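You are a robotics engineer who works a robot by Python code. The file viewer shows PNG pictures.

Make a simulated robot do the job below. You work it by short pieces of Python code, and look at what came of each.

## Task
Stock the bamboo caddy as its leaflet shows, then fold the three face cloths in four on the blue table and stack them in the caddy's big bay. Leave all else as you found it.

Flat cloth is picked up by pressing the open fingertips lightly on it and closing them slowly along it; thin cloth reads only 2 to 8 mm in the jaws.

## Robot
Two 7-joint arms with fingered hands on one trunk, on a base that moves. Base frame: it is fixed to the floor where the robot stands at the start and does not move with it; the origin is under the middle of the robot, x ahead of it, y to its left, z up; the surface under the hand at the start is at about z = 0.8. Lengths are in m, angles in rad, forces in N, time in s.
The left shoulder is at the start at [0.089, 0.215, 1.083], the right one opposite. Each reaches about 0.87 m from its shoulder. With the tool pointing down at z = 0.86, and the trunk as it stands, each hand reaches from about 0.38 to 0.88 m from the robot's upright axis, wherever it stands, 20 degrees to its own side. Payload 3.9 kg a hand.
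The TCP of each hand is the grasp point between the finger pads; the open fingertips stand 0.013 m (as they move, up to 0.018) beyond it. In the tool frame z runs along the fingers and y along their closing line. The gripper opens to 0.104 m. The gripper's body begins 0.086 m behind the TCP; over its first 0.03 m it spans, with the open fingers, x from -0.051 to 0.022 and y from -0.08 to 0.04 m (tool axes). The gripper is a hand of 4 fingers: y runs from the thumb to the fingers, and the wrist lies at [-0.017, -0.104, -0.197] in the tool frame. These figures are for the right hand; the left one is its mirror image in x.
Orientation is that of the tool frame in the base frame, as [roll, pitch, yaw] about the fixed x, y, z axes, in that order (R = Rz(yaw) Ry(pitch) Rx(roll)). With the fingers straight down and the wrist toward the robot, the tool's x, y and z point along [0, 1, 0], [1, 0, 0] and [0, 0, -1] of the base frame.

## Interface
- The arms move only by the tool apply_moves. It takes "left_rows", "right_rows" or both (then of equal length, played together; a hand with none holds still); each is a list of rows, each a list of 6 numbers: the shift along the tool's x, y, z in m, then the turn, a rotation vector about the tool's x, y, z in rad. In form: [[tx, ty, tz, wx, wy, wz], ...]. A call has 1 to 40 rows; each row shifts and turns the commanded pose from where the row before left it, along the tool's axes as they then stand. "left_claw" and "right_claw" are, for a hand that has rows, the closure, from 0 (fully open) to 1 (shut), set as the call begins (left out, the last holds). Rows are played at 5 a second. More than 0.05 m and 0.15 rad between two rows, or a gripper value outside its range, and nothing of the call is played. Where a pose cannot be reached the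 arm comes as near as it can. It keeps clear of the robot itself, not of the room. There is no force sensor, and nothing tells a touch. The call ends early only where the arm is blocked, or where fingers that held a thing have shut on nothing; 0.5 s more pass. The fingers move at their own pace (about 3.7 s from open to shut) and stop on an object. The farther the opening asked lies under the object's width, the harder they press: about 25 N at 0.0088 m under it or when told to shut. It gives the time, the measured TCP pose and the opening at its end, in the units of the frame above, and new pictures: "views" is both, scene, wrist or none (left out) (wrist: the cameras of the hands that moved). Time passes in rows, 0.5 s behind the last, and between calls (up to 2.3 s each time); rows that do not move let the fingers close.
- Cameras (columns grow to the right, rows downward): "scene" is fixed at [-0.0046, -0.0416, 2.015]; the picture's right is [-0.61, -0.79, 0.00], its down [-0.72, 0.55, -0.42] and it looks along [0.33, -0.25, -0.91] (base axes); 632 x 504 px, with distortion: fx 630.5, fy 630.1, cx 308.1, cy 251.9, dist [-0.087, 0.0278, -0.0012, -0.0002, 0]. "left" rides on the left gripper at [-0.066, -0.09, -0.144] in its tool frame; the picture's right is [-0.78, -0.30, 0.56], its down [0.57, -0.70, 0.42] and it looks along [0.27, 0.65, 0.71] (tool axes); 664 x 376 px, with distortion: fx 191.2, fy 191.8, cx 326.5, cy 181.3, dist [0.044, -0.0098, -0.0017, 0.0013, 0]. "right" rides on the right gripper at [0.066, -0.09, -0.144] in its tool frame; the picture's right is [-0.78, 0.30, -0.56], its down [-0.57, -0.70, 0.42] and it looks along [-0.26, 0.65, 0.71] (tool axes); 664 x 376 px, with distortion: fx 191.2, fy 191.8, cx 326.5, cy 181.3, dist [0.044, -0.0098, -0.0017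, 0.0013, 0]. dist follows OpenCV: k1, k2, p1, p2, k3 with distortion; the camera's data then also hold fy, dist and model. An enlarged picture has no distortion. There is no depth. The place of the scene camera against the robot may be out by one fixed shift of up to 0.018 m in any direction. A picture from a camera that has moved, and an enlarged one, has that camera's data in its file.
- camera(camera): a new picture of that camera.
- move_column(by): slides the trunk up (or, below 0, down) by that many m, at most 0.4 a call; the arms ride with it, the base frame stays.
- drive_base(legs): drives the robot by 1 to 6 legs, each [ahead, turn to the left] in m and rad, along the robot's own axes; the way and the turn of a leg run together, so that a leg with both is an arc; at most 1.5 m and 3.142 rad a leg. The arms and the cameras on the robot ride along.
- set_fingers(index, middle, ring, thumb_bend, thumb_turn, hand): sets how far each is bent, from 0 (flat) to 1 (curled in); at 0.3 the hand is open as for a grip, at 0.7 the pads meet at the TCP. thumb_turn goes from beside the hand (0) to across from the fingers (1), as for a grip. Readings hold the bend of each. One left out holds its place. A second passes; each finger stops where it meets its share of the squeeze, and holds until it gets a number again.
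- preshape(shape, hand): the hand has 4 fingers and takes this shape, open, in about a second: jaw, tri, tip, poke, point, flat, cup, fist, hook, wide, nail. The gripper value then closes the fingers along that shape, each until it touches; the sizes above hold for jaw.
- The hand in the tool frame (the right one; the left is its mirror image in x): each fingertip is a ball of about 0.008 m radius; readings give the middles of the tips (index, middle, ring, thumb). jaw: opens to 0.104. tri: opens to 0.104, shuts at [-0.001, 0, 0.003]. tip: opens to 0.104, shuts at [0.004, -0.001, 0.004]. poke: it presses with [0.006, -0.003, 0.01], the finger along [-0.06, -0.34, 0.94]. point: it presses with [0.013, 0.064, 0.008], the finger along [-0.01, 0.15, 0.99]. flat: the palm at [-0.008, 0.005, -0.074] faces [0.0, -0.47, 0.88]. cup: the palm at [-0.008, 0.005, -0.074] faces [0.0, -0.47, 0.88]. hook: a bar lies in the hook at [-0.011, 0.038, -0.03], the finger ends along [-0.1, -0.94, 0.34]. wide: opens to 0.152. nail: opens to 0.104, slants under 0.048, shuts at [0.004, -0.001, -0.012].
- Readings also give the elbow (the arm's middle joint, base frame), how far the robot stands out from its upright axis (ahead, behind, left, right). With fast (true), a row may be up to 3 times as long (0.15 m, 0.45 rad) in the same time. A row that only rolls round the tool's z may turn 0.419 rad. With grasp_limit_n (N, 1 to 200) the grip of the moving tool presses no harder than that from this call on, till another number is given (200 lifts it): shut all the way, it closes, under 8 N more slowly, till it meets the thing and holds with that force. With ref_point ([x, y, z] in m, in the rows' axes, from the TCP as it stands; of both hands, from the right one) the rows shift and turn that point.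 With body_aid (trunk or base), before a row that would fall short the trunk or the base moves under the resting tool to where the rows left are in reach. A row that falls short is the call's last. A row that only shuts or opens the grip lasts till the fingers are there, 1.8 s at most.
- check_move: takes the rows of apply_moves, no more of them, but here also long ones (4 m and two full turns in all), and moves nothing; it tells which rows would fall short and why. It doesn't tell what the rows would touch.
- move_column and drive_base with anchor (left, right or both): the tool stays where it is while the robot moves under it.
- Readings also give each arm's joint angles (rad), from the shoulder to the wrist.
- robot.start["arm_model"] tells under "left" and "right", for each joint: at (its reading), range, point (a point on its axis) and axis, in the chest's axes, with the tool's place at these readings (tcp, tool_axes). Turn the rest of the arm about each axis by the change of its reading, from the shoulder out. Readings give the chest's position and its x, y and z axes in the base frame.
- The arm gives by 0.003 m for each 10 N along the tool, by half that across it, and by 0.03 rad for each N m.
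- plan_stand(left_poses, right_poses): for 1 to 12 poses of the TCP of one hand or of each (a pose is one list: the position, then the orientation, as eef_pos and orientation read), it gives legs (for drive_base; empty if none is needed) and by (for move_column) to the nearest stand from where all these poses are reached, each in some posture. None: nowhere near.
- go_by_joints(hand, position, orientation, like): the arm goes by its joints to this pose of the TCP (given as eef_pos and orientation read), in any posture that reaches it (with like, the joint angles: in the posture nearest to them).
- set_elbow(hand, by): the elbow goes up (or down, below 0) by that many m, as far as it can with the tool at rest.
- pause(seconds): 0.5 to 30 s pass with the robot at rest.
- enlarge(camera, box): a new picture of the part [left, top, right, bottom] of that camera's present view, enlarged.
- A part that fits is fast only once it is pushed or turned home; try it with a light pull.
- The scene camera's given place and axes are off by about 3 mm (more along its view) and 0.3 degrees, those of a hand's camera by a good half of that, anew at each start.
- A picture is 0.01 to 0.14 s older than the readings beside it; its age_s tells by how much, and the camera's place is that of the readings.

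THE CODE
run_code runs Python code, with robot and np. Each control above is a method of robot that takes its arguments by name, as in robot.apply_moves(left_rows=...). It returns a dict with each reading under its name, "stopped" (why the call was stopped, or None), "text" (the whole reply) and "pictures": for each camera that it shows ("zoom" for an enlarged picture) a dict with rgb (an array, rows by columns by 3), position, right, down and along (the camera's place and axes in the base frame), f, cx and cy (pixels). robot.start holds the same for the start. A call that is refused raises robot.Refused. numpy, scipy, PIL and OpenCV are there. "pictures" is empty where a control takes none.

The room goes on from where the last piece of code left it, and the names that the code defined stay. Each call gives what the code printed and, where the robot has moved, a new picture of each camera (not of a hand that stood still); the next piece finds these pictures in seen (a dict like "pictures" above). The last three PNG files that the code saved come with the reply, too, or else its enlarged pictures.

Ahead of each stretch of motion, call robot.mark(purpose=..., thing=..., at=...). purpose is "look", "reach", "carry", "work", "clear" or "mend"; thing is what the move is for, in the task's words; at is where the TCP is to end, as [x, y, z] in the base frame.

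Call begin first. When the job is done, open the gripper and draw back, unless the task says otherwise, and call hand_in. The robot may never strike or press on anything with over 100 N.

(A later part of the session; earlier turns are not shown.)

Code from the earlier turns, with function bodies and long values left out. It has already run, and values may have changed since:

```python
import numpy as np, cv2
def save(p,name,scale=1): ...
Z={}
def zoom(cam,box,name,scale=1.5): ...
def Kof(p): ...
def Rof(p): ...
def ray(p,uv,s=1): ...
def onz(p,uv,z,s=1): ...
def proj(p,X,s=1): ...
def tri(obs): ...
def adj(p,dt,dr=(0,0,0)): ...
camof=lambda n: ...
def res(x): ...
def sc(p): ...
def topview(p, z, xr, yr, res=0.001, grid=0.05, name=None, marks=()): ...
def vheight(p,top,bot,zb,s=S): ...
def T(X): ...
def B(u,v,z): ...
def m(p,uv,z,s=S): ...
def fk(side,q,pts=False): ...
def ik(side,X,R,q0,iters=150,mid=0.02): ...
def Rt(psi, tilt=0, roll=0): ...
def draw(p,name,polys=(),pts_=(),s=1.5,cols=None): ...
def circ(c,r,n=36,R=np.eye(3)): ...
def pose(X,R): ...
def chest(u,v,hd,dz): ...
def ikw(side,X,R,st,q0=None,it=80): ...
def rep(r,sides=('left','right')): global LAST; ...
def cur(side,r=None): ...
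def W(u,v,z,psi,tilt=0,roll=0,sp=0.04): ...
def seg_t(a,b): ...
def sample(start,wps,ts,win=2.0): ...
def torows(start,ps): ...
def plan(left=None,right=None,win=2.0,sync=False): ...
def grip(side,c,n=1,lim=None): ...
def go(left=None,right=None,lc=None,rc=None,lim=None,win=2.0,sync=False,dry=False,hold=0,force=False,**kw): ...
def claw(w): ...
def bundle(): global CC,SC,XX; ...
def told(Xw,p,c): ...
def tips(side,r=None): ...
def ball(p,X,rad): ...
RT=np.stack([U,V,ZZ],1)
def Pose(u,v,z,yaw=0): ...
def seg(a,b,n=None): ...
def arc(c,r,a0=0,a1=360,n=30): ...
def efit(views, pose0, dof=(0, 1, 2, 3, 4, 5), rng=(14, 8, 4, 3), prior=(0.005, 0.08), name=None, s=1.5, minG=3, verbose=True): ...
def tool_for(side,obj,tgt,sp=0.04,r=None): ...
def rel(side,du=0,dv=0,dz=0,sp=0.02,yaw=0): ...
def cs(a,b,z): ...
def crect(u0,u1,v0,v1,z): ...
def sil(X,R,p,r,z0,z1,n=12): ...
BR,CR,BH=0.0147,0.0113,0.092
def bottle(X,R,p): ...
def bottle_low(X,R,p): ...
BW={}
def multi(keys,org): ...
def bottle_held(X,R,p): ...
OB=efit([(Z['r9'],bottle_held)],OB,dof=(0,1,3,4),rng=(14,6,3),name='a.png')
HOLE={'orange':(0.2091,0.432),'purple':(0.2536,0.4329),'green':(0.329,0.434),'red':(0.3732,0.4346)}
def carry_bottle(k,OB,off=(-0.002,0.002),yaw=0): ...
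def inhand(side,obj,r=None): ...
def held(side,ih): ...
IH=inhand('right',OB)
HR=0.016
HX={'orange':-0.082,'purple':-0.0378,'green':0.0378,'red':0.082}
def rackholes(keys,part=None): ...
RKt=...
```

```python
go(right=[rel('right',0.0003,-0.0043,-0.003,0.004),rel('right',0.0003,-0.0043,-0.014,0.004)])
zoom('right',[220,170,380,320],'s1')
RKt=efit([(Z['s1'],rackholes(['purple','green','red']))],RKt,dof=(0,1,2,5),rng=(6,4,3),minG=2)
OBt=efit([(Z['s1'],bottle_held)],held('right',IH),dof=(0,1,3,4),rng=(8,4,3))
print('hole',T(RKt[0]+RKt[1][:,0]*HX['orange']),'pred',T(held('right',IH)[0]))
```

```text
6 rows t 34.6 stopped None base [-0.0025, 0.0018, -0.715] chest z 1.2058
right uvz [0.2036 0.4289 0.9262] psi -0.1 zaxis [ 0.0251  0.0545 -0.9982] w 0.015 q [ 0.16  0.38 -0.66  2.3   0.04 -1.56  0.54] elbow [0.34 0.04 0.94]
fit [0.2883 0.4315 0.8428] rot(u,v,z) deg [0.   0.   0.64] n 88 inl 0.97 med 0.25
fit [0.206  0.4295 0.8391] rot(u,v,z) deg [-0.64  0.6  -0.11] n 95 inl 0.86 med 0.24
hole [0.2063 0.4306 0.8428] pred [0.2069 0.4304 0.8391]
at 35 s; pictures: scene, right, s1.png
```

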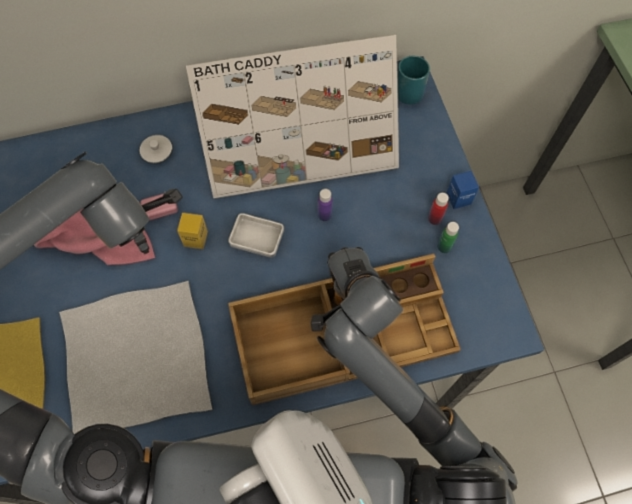

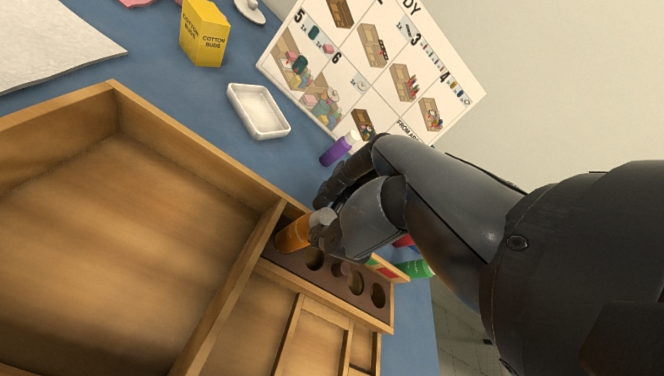

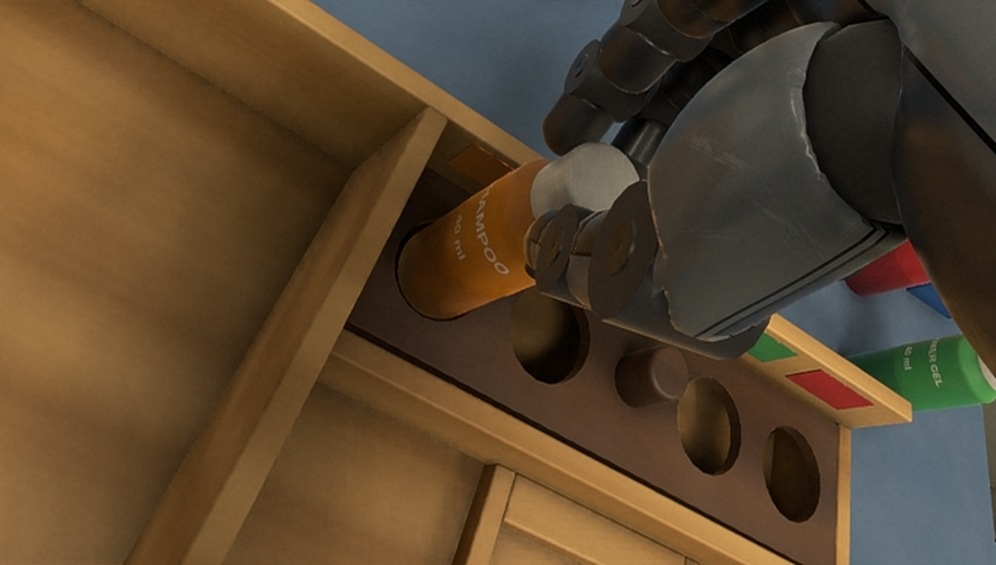

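```python
go(right=[rel('right',0,0.0003,-0.0265,0.008)])
robot.mark(purpose='clear',thing='orange bottle',at=list(cur('right')[0]+[0,0,0.04]))
grip('right',claw(0.04))
zoom('right',[220,170,380,320],'s1')
def bottle_top(X,R,p):
    L,a,d=sil(X,R,p,BR,0.036,0.068,16); L2,a2,d2=sil(X,R,p,CR,0.077,0.09,6)
    return L+L2+[arc((0,0,BH-0.0008),CR-0.0003,a2+d2,a2+360-d2,20),arc((0,0,0.0745),CR,a2-d2+10,a2+d2-10,12)]
efit([(Z['s1'],bottle_top)],Pose(0.206,0.43,0.815),dof=(0,1,2),rng=(8,4,3))
```

```text
6 rows t 36.3 stopped None base [-0.0025, 0.0018, -0.715] chest z 1.2059
right uvz [0.204  0.4286 0.9017] psi -0.1 zaxis [ 0.0242  0.0575 -0.9981] w 0.016 q [ 0.12  0.4  -0.68  2.26  0.02 -1.47  0.55] elbow [0.34 0.03 0.94]
t 37.7 stopped None base [-0.0025, 0.0018, -0.715] chest z 1.2058
right uvz [0.2039 0.4285 0.8996] psi -0.1 zaxis [ 0.0241  0.0545 -0.9982] w 0.0402 q [ 0.11  0.4  -0.68  2.26  0.02 -1.47  0.55] elbow [0.34 0.03 0.94]
 tips [[0.0088, 0.0268, 0.0044], [-0.0105, 0.0277, 0.0042], [-0.0308, -0.0069, -0.0548], [0.0003, -0.0281, 0.0028]] [0.55, 0.55, 0.95, 0.55, 1.0]
fit [0.2074 0.4324 0.816 ] rot(u,v,z) deg [0. 0. 0.] n 64 inl 0.72 med 0.68
at 38 s; pictures: scene, right, s1.png
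```

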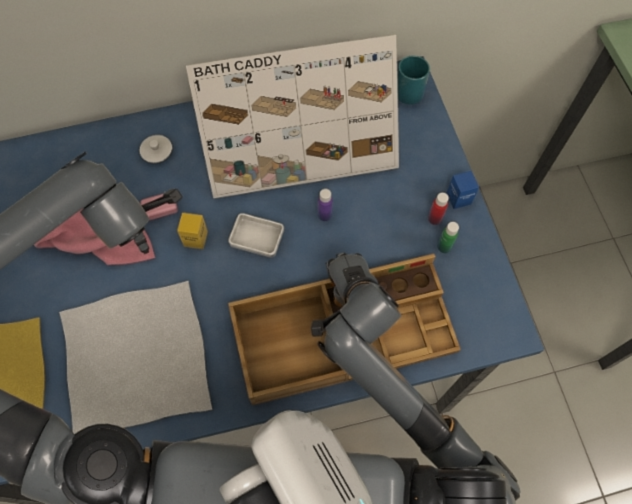

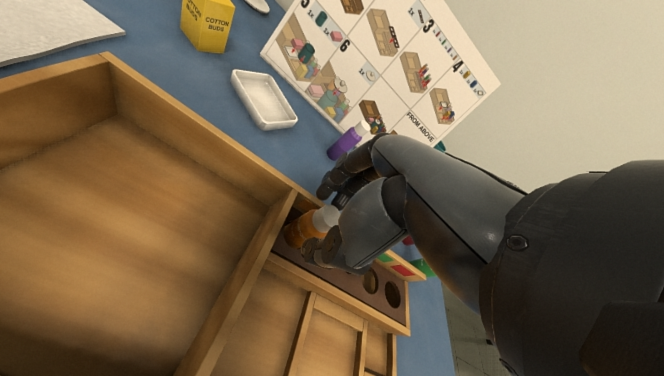

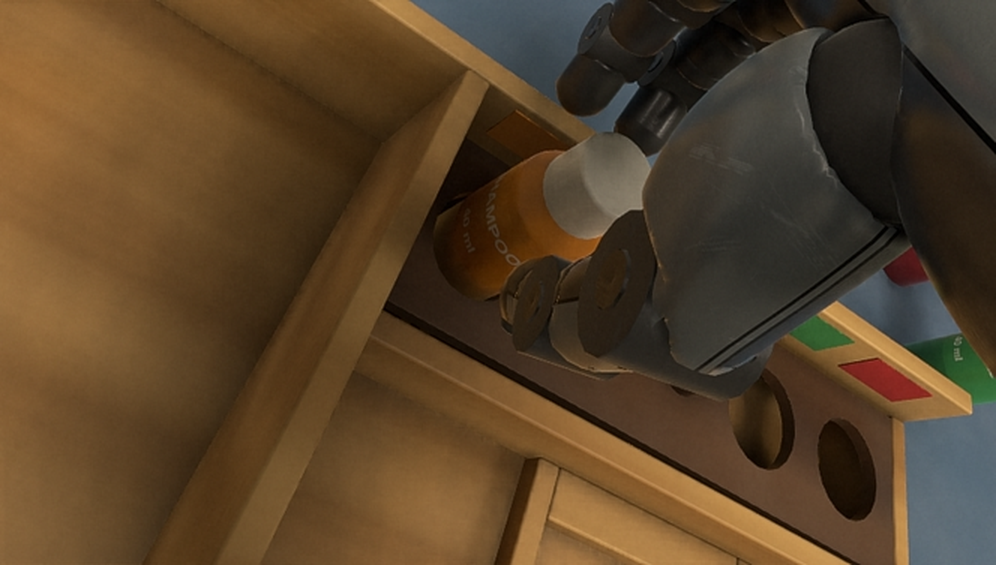

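```python
def pick_bottle(k,off=(-0.003,0.001,0.002),psi=0,via=None):
    Bt=BW[k][0]+B(*off); R=Rt(psi,3.5); K=Bt+[0,0,0.0865]-R@np.array([-0.0015,0.0,0])
    robot.mark(purpose='reach',thing=k+' bottle',at=list(K))
    go(right=[rel('right',0,0,0.04,0.025)]+(via or [])+[(K+[0,0,0.048],R,0.04),(K,R,0.018)],rc=claw(0.042))
    zoom('right',[250,170,390,290],'r9')
    o=efit([(Z['r9'],bottle_held)],(Bt,RT),dof=(0,1),rng=(14,6,3))
    print('cap in tool',inhand('right',(o[0]+[0,0,0.083],RT))[0])
    return o
OB=pick_bottle('purple')
```

```text
12 rows t 40.6 stopped None base [-0.0025, 0.0018, -0.715] chest z 1.2061
right uvz [0.2227 0.6422 0.8931] psi -0.0 zaxis [ 0.005   0.0616 -0.9981] w 0.0422 q [ 0.67  0.2  -0.57  1.43  0.25 -1.2   0.46] elbow [0.31 0.2  1.  ]
fit [0.2239 0.6409 0.807 ] rot(u,v,z) deg [0. 0. 0.] n 83 inl 0.69 med 0.52
cap in tool [-0.0011 -0.0014  0.003 ]
at 41 s; pictures: scene, right, r9.png
```

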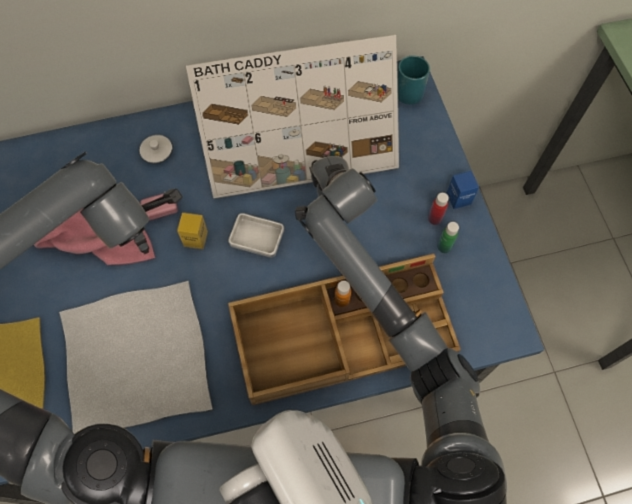

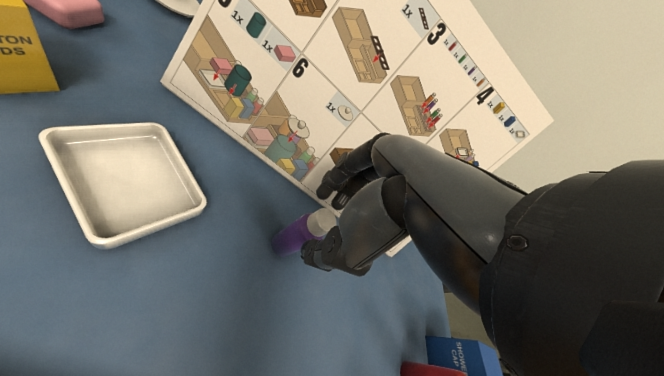

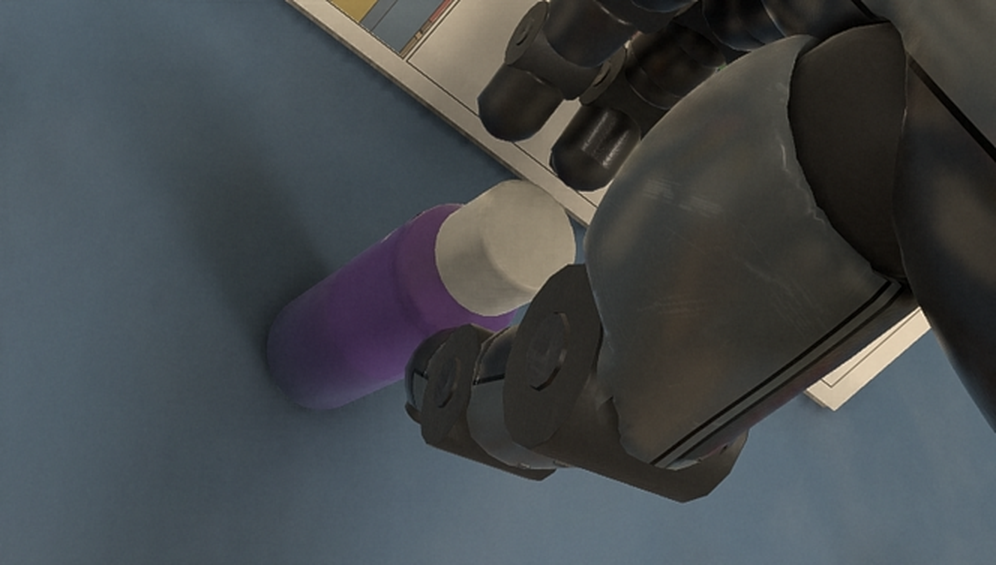

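```python
zoom('right',[20,100,240,265],'dishR')
def close_bottle(OB):
    global IH,ZP
    grip('right',claw(0.010)); ZP=cur('right')[0][2]
    zoom('right',[250,170,390,290],'r9')
    OB=efit([(Z['r9'],bottle_held)],OB,dof=(0,1,3,4),rng=(14,6,3),name='a.png'); IH=inhand('right',OB); return OB
def over_hole(k,free):
    global RKt,OBt
    zoom('right',[220,170,380,320],'s1')
    RKt=efit([(Z['s1'],rackholes(free,k))],RKt,dof=(0,1,2,5),rng=(8,5,3),minG=2,name='b.png')
    OBt=efit([(Z['s1'],bottle_held)],held('right',IH),dof=(0,1,3,4),rng=(8,4,3))
    H=RKt[0]+RKt[1][:,0]*HX[k]; d=T(H-OBt[0]); print('hole',T(H),'delta',d); return d
OB=close_bottle(OB)
carry_bottle('purple',OB,off=(-0.003,-0.001))
d=over_hole('purple',['green','red'])
```

```text
t 41.9 stopped None base [-0.0025, 0.0018, -0.715] chest z 1.2061
right uvz [0.2228 0.6421 0.8931] psi -0.0 zaxis [ 0.005   0.0616 -0.9981] w 0.0164 q [ 0.67  0.2  -0.57  1.43  0.25 -1.2   0.46] elbow [0.31 0.2  1.  ]
 tips [[0.0078, 0.0149, 0.0023], [-0.0113, 0.0146, 0.0034], [-0.0295, -0.0075, -0.0601], [-0.0005, -0.0146, 0.0026]] [0.66, 0.65, 0.99, 0.63, 1.0]
fit [0.2229 0.6395 0.807 ] rot(u,v,z) deg [-2.82  1.26 -0.03] n 95 inl 0.78 med 0.26
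12 rows t 44.7 stopped None base [-0.0025, 0.0018, -0.715] chest z 1.2059
right uvz [0.2496 0.4302 0.9396] psi -0.0 zaxis [ 0.0241  0.1063 -0.994 ] w 0.0164 q [ 0.1   0.44 -0.52  2.35  0.13 -1.49  0.45] elbow [0.35 0.02 0.94]
fit [0.2887 0.4317 0.8432] rot(u,v,z) deg [0.   0.   0.51] n 80 inl 0.97 med 0.25
fit [0.252  0.432  0.8535] rot(u,v,z) deg [ 0.52 -0.46 -0.08] n 95 inl 0.89 med 0.25
hole [0.2509 0.4314 0.8432] delta [-0.0011 -0.0006 -0.0103]
at 45 s; pictures: scene, right, a.png, s1.png, b.png
```

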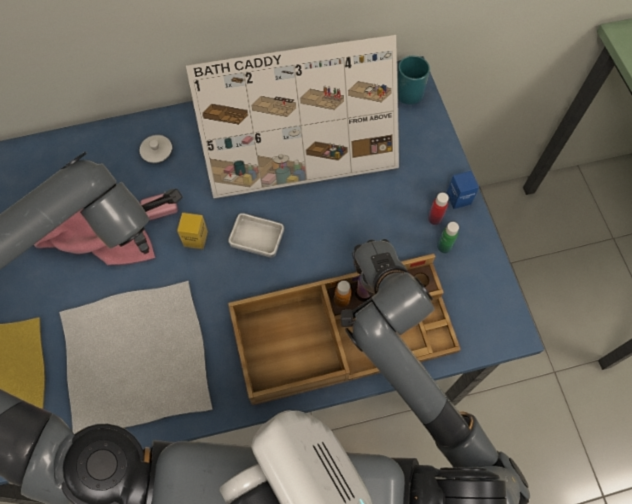

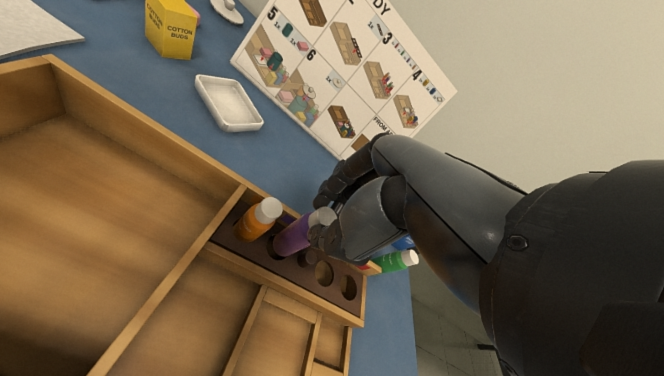

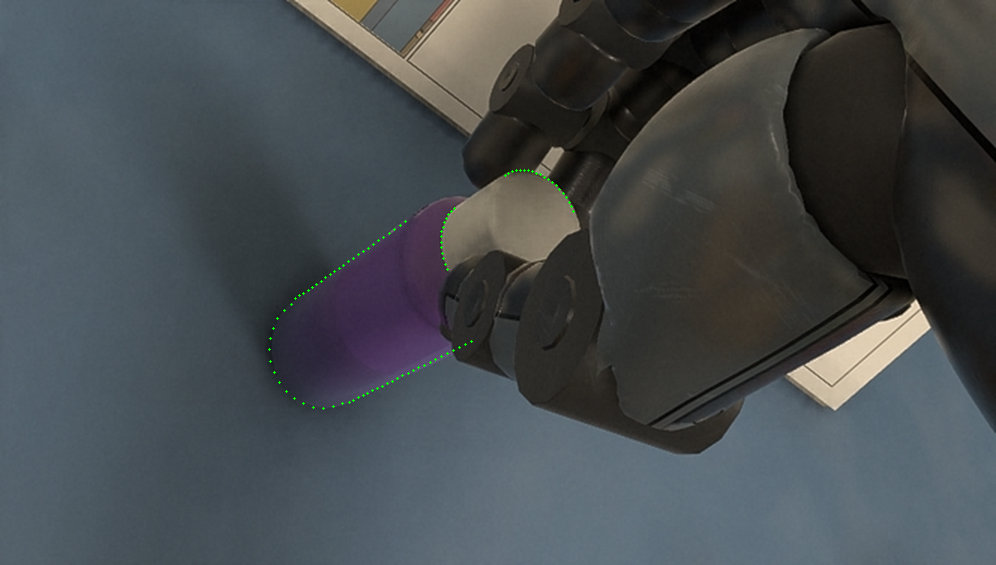

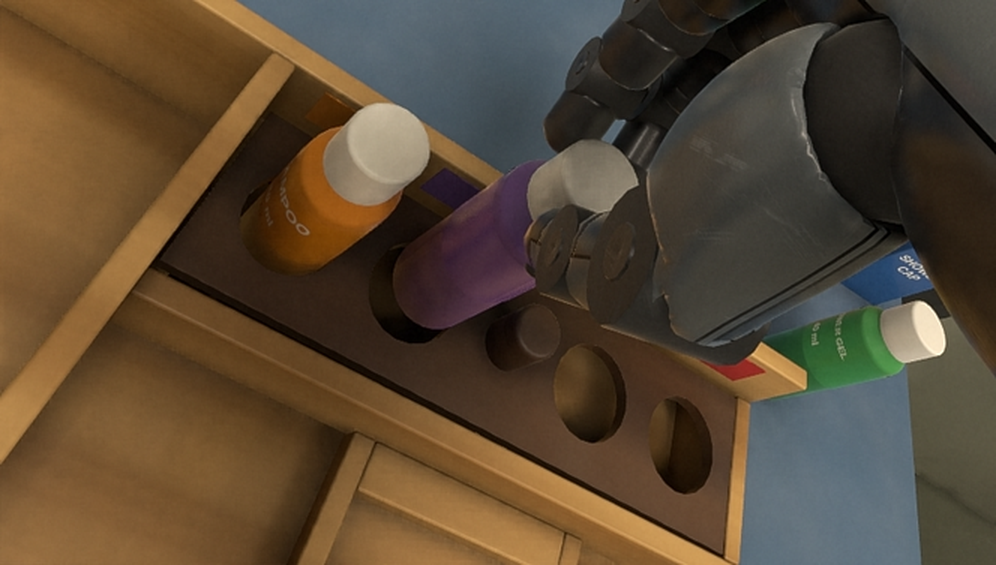

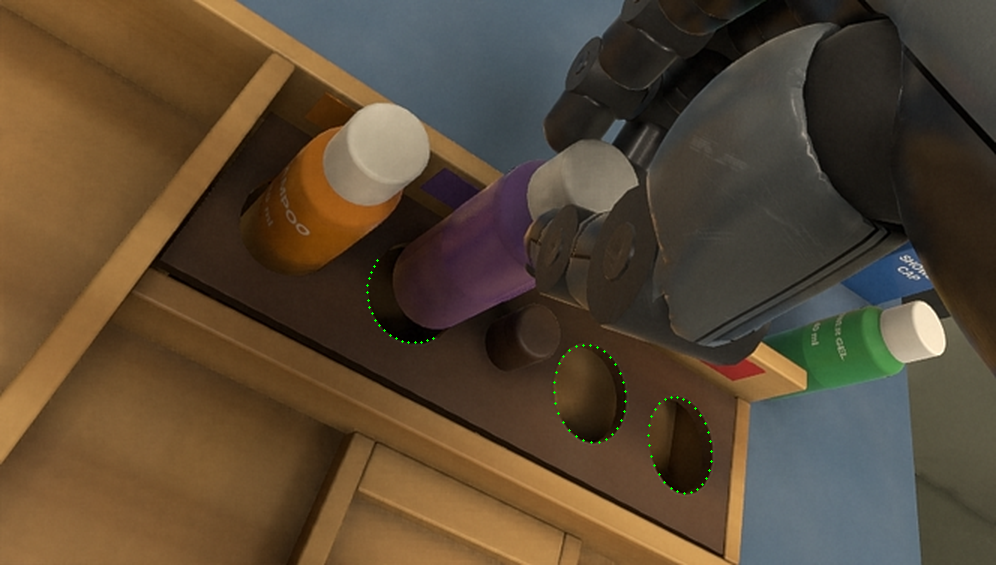

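```python
def insert_bottle(k,d):
    z0=cur('right')[0][2]
    du,dv=d[0]+0.0006,d[1]+0.0006
    w=[rel('right',du,dv,-0.004,0.004),rel('right',du,dv,-0.018,0.005)]
    go(right=w)
    zoom('right',[220,170,380,320],'s1')
    pr=held('right',IH); o=efit([(Z['s1'],bottle_held)],pr,dof=(0,1,3,4),rng=(8,4,3))
    e=cur('right')[0]-w[-1][0]; print('slip',T(o[0]-pr[0]),'track',T(e))
    if np.linalg.norm(o[0]-pr[0])>0.003 or abs(e[2])>0.0018: raise RuntimeError('check')
    go(right=[rel('right',0,0,ZP+0.0088-cur('right')[0][2],0.008)])
    robot.mark(purpose='clear',thing=k+' bottle',at=list(cur('right')[0]+[0,0,0.04]))
    grip('right',claw(0.042))
    zoom('right',[220,170,380,320],'s2')
insert_bottle('purple',d)
```

```text
6 rows t 46.0 stopped None base [-0.0025, 0.0018, -0.715] chest z 1.2059
right uvz [0.2492 0.4305 0.9225] psi -0.0 zaxis [ 0.0222  0.1063 -0.9941] w 0.0164 q [ 0.07  0.44 -0.54  2.32  0.11 -1.43  0.45] elbow [0.35 0.01 0.94]
fit [0.2516 0.4322 0.8364] rot(u,v,z) deg [ 0.58 -0.56 -0.08] n 95 inl 0.78 med 0.29
slip [0.0008 0.0004 0.    ] track [0.0001 0.0003 0.0009]
5 rows t 47.3 stopped None base [-0.0025, 0.0018, -0.715] chest z 1.2059
right uvz [0.2485 0.4306 0.9013] psi 0.3 zaxis [ 0.0246  0.1094 -0.9937] w 0.0172 q [ 0.04  0.45 -0.56  2.29  0.08 -1.36  0.45] elbow [0.35 0.   0.94]
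t 48.8 stopped None base [-0.0025, 0.0018, -0.715] chest z 1.2059
right uvz [0.2485 0.4306 0.9013] psi 0.3 zaxis [ 0.0246  0.1094 -0.9937] w 0.042 q [ 0.04  0.45 -0.56  2.29  0.08 -1.36  0.45] elbow [0.35 0.   0.94]
 tips [[0.0094, 0.028, 0.0038], [-0.0109, 0.0276, 0.0042], [-0.0299, -0.007, -0.0546], [-0.0007, -0.0285, 0.0025]] [0.55, 0.54, 0.95, 0.53, 1.0]
at 49 s; pictures: scene, right, s1.png, s2.png
```

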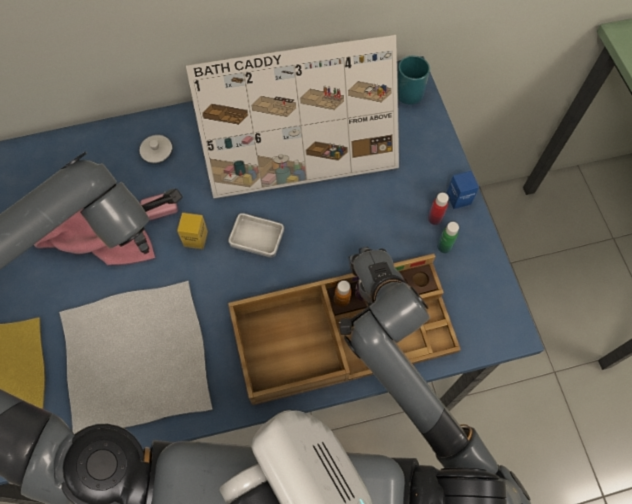

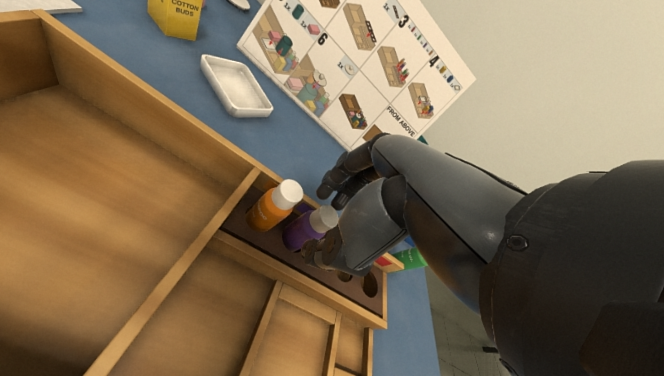

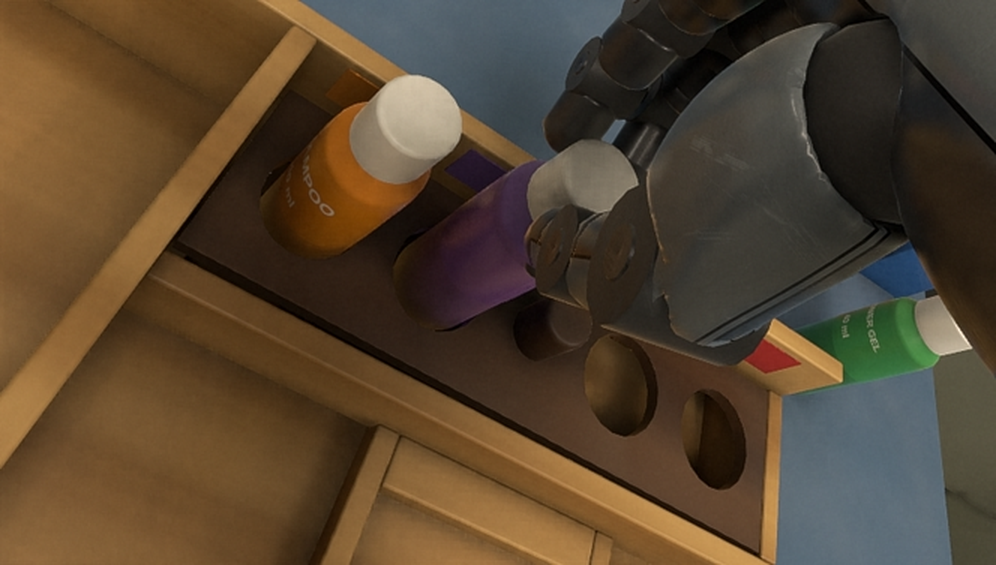

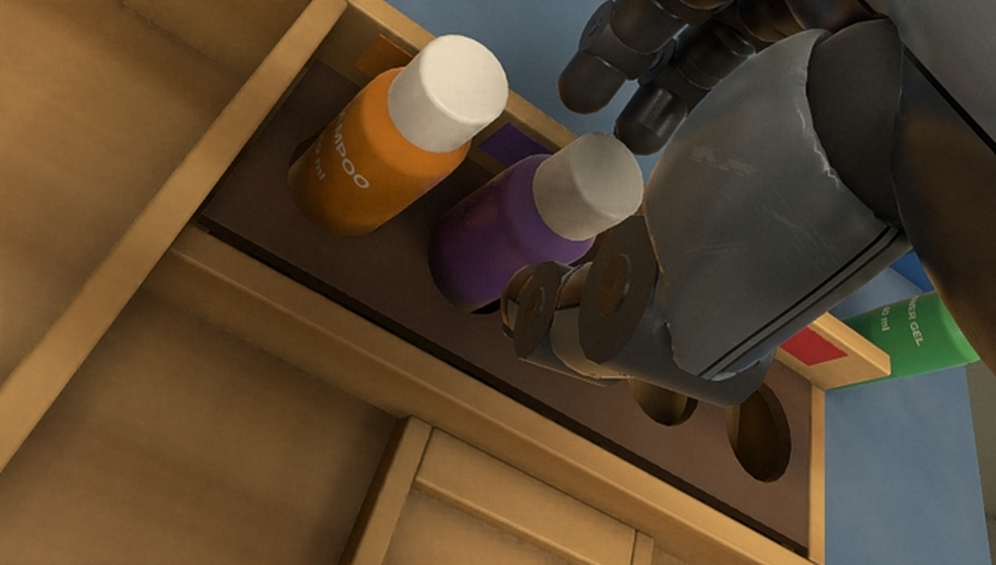

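```python
OB=pick_bottle('green',off=(-0.003,0.002,0.001),psi=-42)
```

```text
12 rows t 51.6 stopped None base [-0.0025, 0.0018, -0.715] chest z 1.2054
right uvz [0.4511 0.511  0.8919] psi -42.0 zaxis [ 0.041   0.0486 -0.998 ] w 0.0422 q [ 0.31  0.39 -0.27  1.76 -0.03 -1.44  0.8 ] elbow [0.36 0.09 0.96]
fit [0.4541 0.5097 0.806 ] rot(u,v,z) deg [0. 0. 0.] n 82 inl 0.73 med 0.41
cap in tool [-0.0031  0.0009  0.003 ]
at 52 s; pictures: scene, right, r9.png
```

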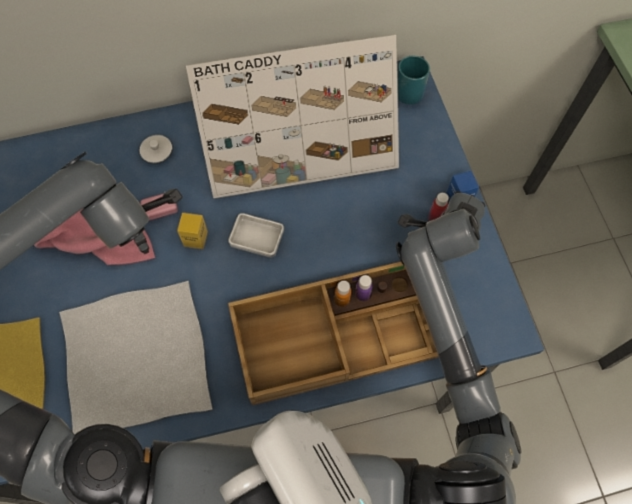

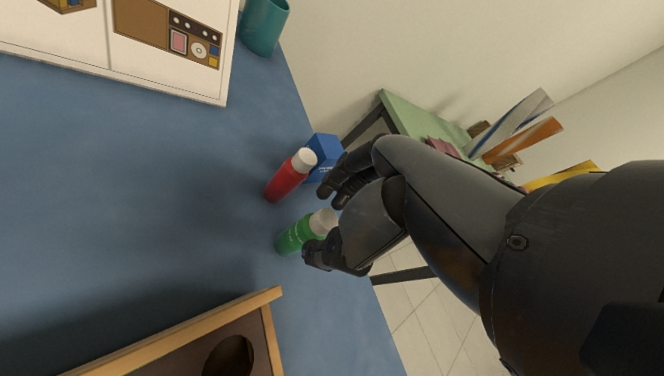

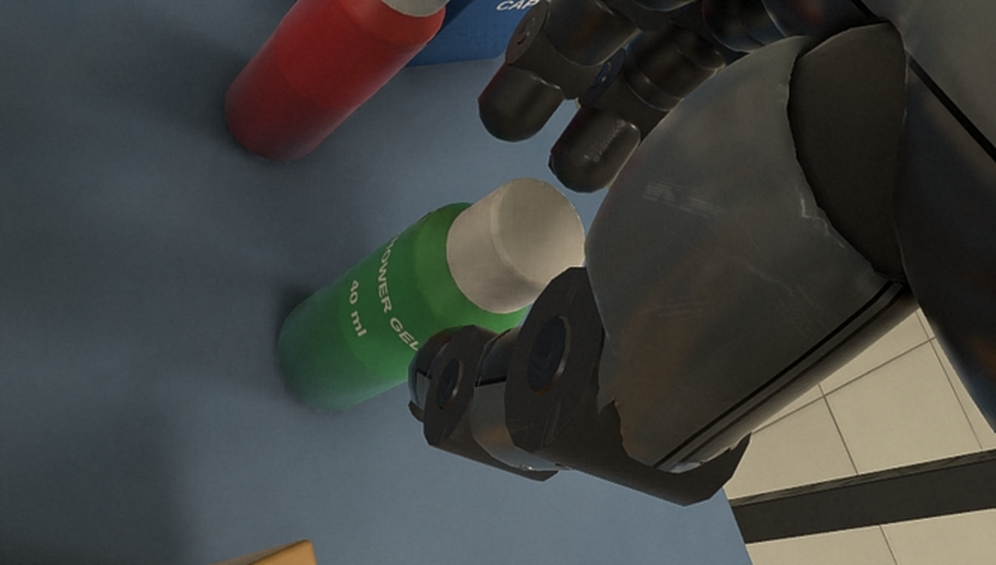

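```python
zoom('right',[190,0,330,110],'jarR')
zoom('right',[250,120,370,220],'blueR')
OB=close_bottle(OB)
carry_bottle('green',OB,off=(-0.0025,-0.001),yaw=32)
d=over_hole('green',['red'])
```

```text
t 53.1 stopped None base [-0.0025, 0.0018, -0.715] chest z 1.2054
right uvz [0.451  0.5111 0.8921] psi -42.0 zaxis [ 0.0403  0.0492 -0.998 ] w 0.0164 q [ 0.31  0.39 -0.27  1.76 -0.03 -1.44  0.8 ] elbow [0.36 0.09 0.96]
 tips [[0.0087, 0.0139, 0.0038], [-0.0111, 0.0147, 0.0034], [-0.0301, -0.0069, -0.06], [-0.0007, -0.0164, 0.0024]] [0.67, 0.64, 0.99, 0.63, 1.0]
fit [0.4497 0.5105 0.806 ] rot(u,v,z) deg [0.28 3.41 0.  ] n 96 inl 0.91 med 0.28
11 rows t 55.8 stopped None base [-0.0025, 0.0018, -0.715] chest z 1.2064
right uvz [0.3222 0.4322 0.9391] psi -9.9 zaxis [ 0.056   0.087  -0.9946] w 0.0162 q [ 0.08  0.44 -0.38  2.3   0.12 -1.5   0.46] elbow [0.36 0.02 0.94]
fit [0.2884 0.4329 0.8448] rot(u,v,z) deg [0.   0.   0.89] n 47 inl 0.85 med 0.12
fit [0.3271 0.4336 0.8531] rot(u,v,z) deg [ 0.58 -1.53 31.88] n 94 inl 0.93 med 0.26
hole [0.3262 0.4335 0.8448] delta [-0.0009 -0.0001 -0.0082]
at 56 s; pictures: scene, right, a.png, s1.png, b.png
```

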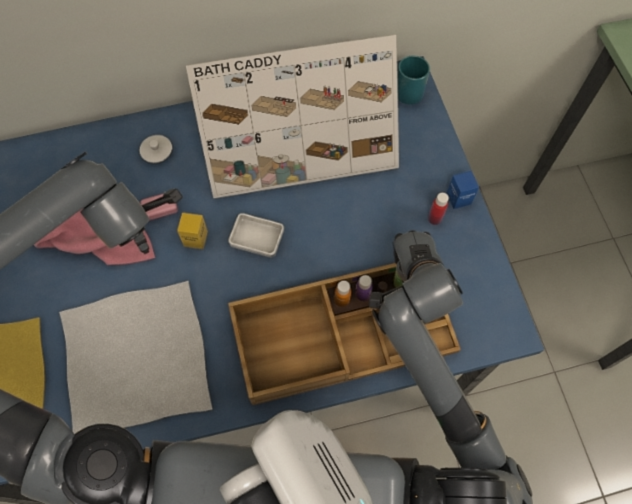

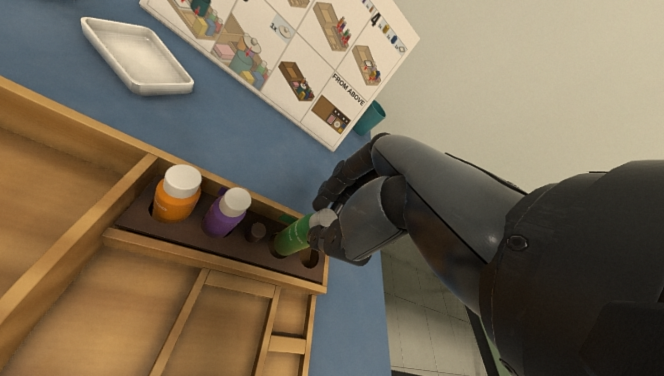

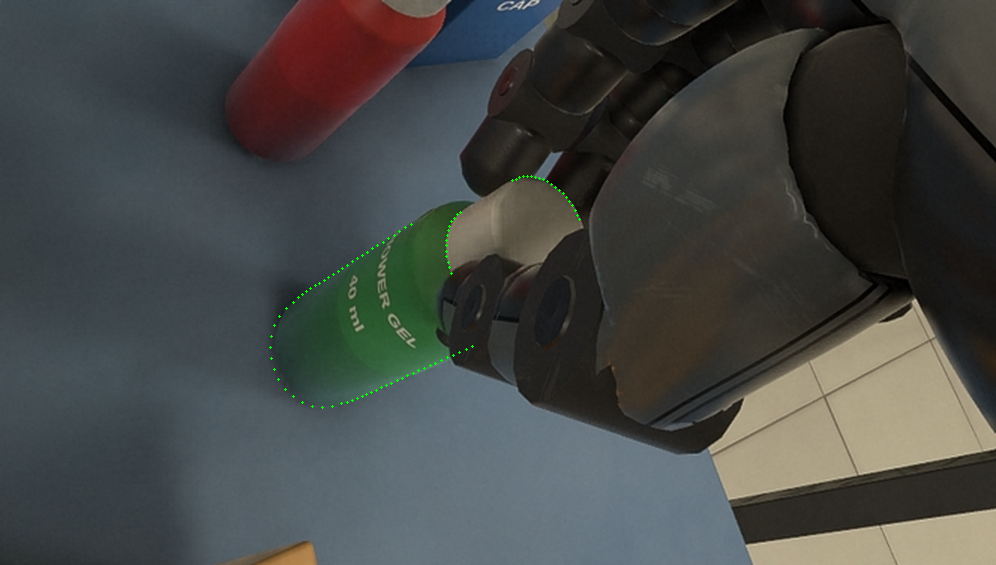

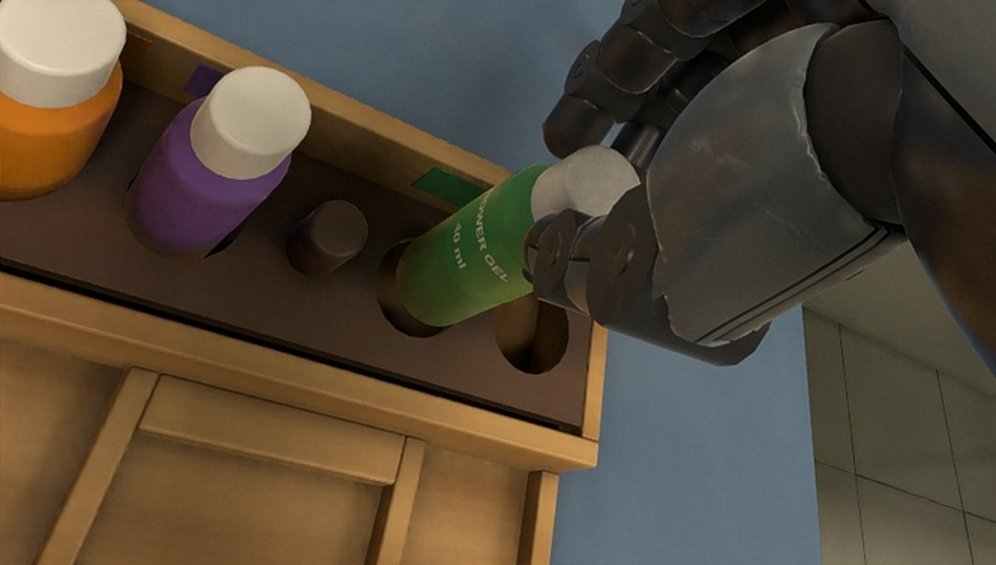

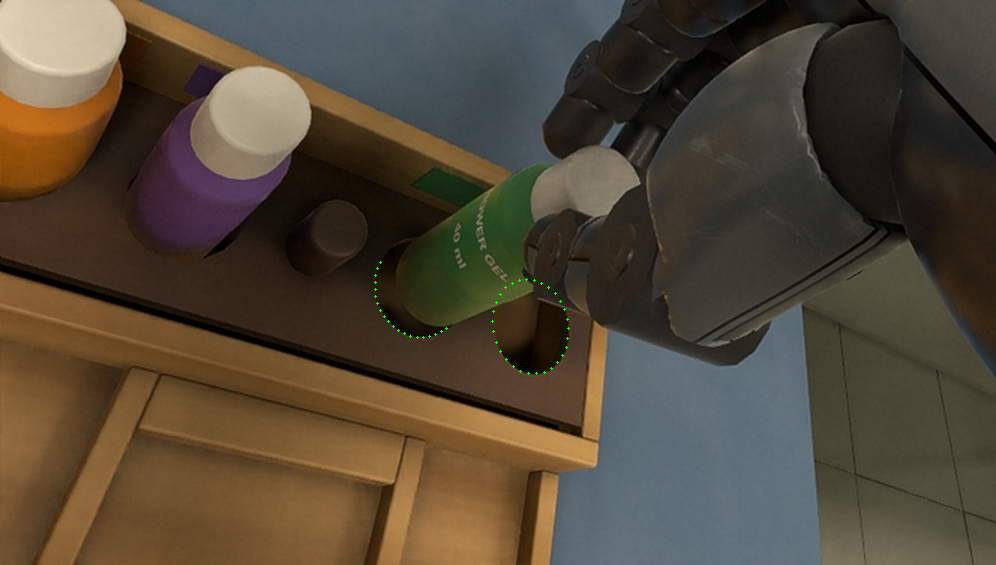

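```python
ZP+=0.0008
insert_bottle('green',d)
OB=pick_bottle('red',off=(-0.001,0.001,0.0015),psi=-5)
```

```text
6 rows t 57.4 stopped None base [-0.0025, 0.0018, -0.715] chest z 1.2064
right uvz [0.3223 0.4323 0.9216] psi -9.9 zaxis [ 0.056   0.087  -0.9946] w 0.0162 q [ 0.05  0.44 -0.39  2.28  0.1  -1.45  0.46] elbow [0.35 0.01 0.94]
fit [0.3275 0.4344 0.8356] rot(u,v,z) deg [ 0.77 -1.82 31.88] n 95 inl 0.76 med 0.40
slip [0.0019 0.0012 0.    ] track [ 0.0003 -0.0003  0.0005]
5 rows t 58.8 stopped None base [-0.0025, 0.0018, -0.715] chest z 1.2064
right uvz [0.3228 0.4324 0.9013] psi -9.9 zaxis [ 0.056   0.087  -0.9946] w 0.0162 q [ 0.02  0.44 -0.4   2.24  0.08 -1.39  0.46] elbow [ 0.35 -0.    0.94]
t 60.4 stopped None base [-0.0025, 0.0018, -0.715] chest z 1.2064
right uvz [0.3226 0.4326 0.9016] psi -9.9 zaxis [ 0.056   0.087  -0.9946] w 0.041 q [ 0.02  0.44 -0.4   2.24  0.08 -1.39  0.46] elbow [ 0.35 -0.    0.94]
 tips [[0.0093, 0.0285, 0.0038], [-0.0109, 0.0272, 0.0039], [-0.0299, -0.0075, -0.0547], [0.0, -0.0305, 0.0032]] [0.54, 0.54, 0.95, 0.54, 1.0]
11 rows t 63.1 stopped None base [-0.0025, 0.0018, -0.715] chest z 1.2064
right uvz [0.453  0.5771 0.8937] psi -5.0 zaxis [ 0.0126  0.0637 -0.9979] w 0.0412 q [ 0.48  0.48 -0.22  1.54  0.5  -1.19  0.13] elbow [0.39 0.13 0.99]
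fit [0.4549 0.577  0.8065] rot(u,v,z) deg [0. 0. 0.] n 85 inl 0.74 med 0.62
cap in tool [-0.0019 -0.0002  0.0042]
at 63 s; pictures: scene, right, s1.png, s2.png, r9.png
```

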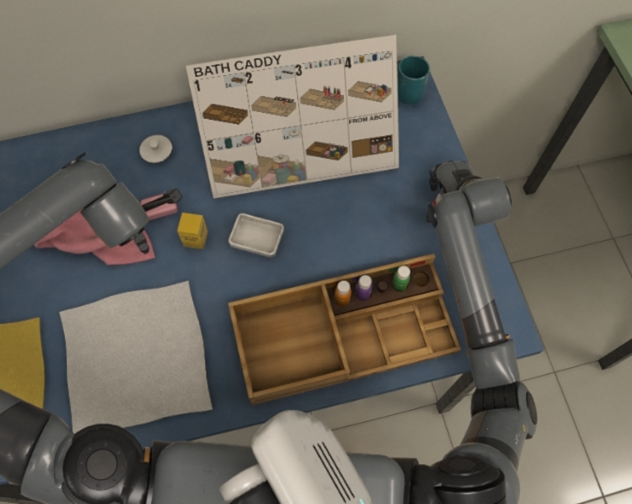

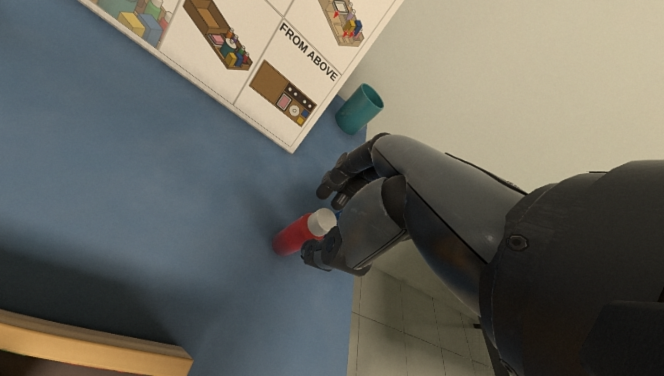

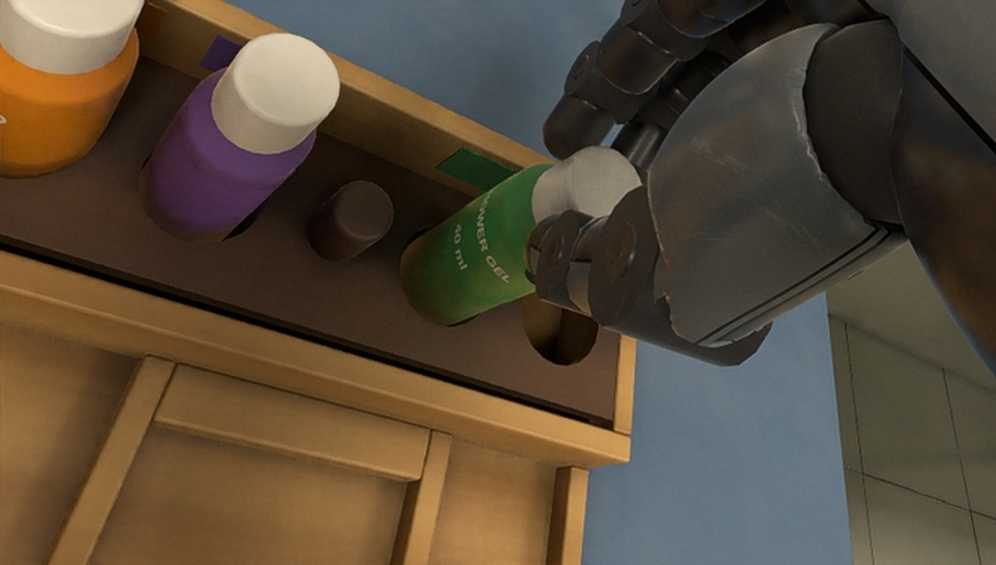

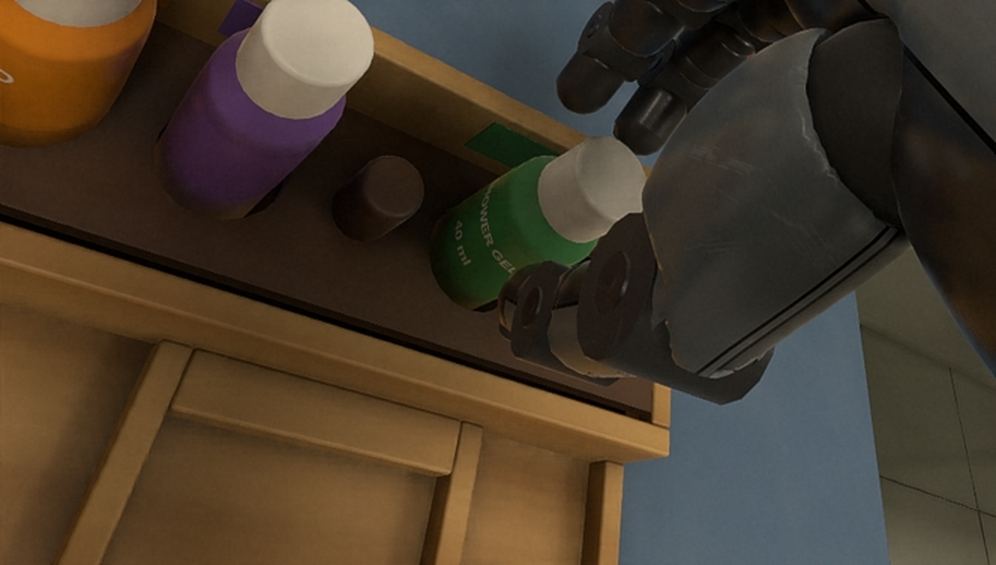

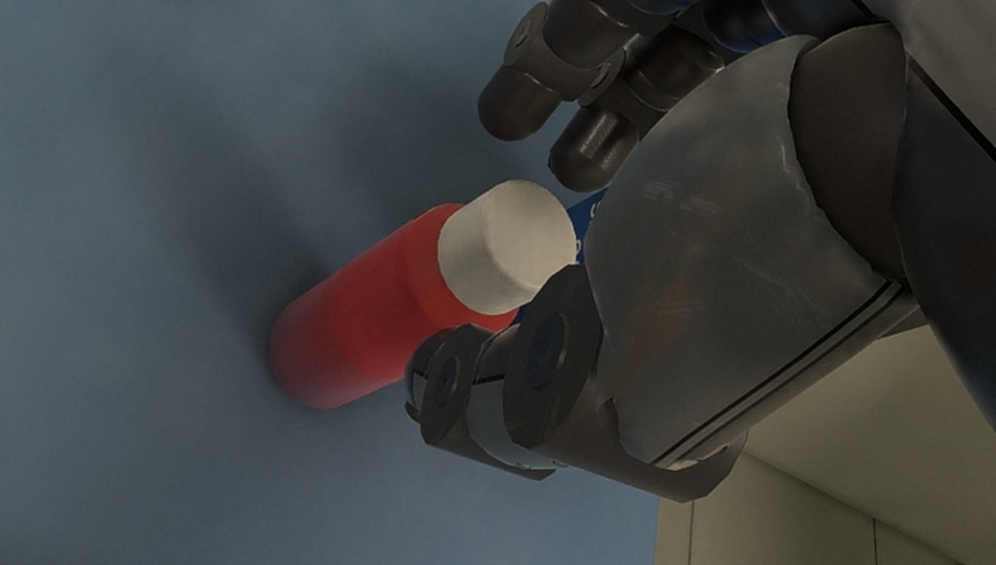

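```python
zoom('right',[290,60,410,160],'jarR2')
OB=close_bottle(OB)
carry_bottle('red',OB,off=(-0.003,-0.001),yaw=-3)
zoom('right',[220,170,380,320],'s1')
RKt=efit([(Z['s1'],rackholes([],'red'))],Pose(0.2884,0.4329,0.8445,0.8),dof=(0,1),rng=(8,5,3),minG=2,name='b.png')
OBt=efit([(Z['s1'],bottle_held)],held('right',IH),dof=(0,1,3,4),rng=(8,4,3))
H=RKt[0]+RKt[1][:,0]*HX['red']; d=T(H-OBt[0]); print('hole',T(H),'delta',d)
```

```text
t 64.4 stopped None base [-0.0025, 0.0018, -0.715] chest z 1.2064
right uvz [0.4529 0.5772 0.8935] psi -5.0 zaxis [ 0.0146  0.0635 -0.9979] w 0.0152 q [ 0.48  0.48 -0.22  1.54  0.5  -1.19  0.13] elbow [0.39 0.13 0.99]
 tips [[0.0082, 0.0132, 0.0047], [-0.0119, 0.0141, 0.0043], [-0.0306, -0.0063, -0.0585], [0.0003, -0.0163, 0.0027]] [0.67, 0.65, 0.98, 0.62, 1.0]
fit [0.4535 0.5754 0.8065] rot(u,v,z) deg [-0.79  1.29 -0.01] n 95 inl 0.80 med 0.23
11 rows t 67.1 stopped None base [-0.0025, 0.0018, -0.715] chest z 1.2064
right uvz [0.369  0.4339 0.9409] psi -7.7 zaxis [ 0.0383  0.074  -0.9965] w 0.0156 q [ 0.08  0.5  -0.23  2.26  0.31 -1.47  0.35] elbow [0.38 0.01 0.95]
fit [0.2893 0.4334 0.8445] rot(u,v,z) deg [0.  0.  0.8] n 20 inl 0.95 med 0.21
fit [0.371  0.4334 0.8539] rot(u,v,z) deg [ 0.54  0.05 -2.79] n 95 inl 0.91 med 0.22
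hole [0.3713 0.4345 0.8445] delta [ 0.0003  0.0011 -0.0094]
at 67 s; pictures: scene, right, a.png, s1.png, b.png
```

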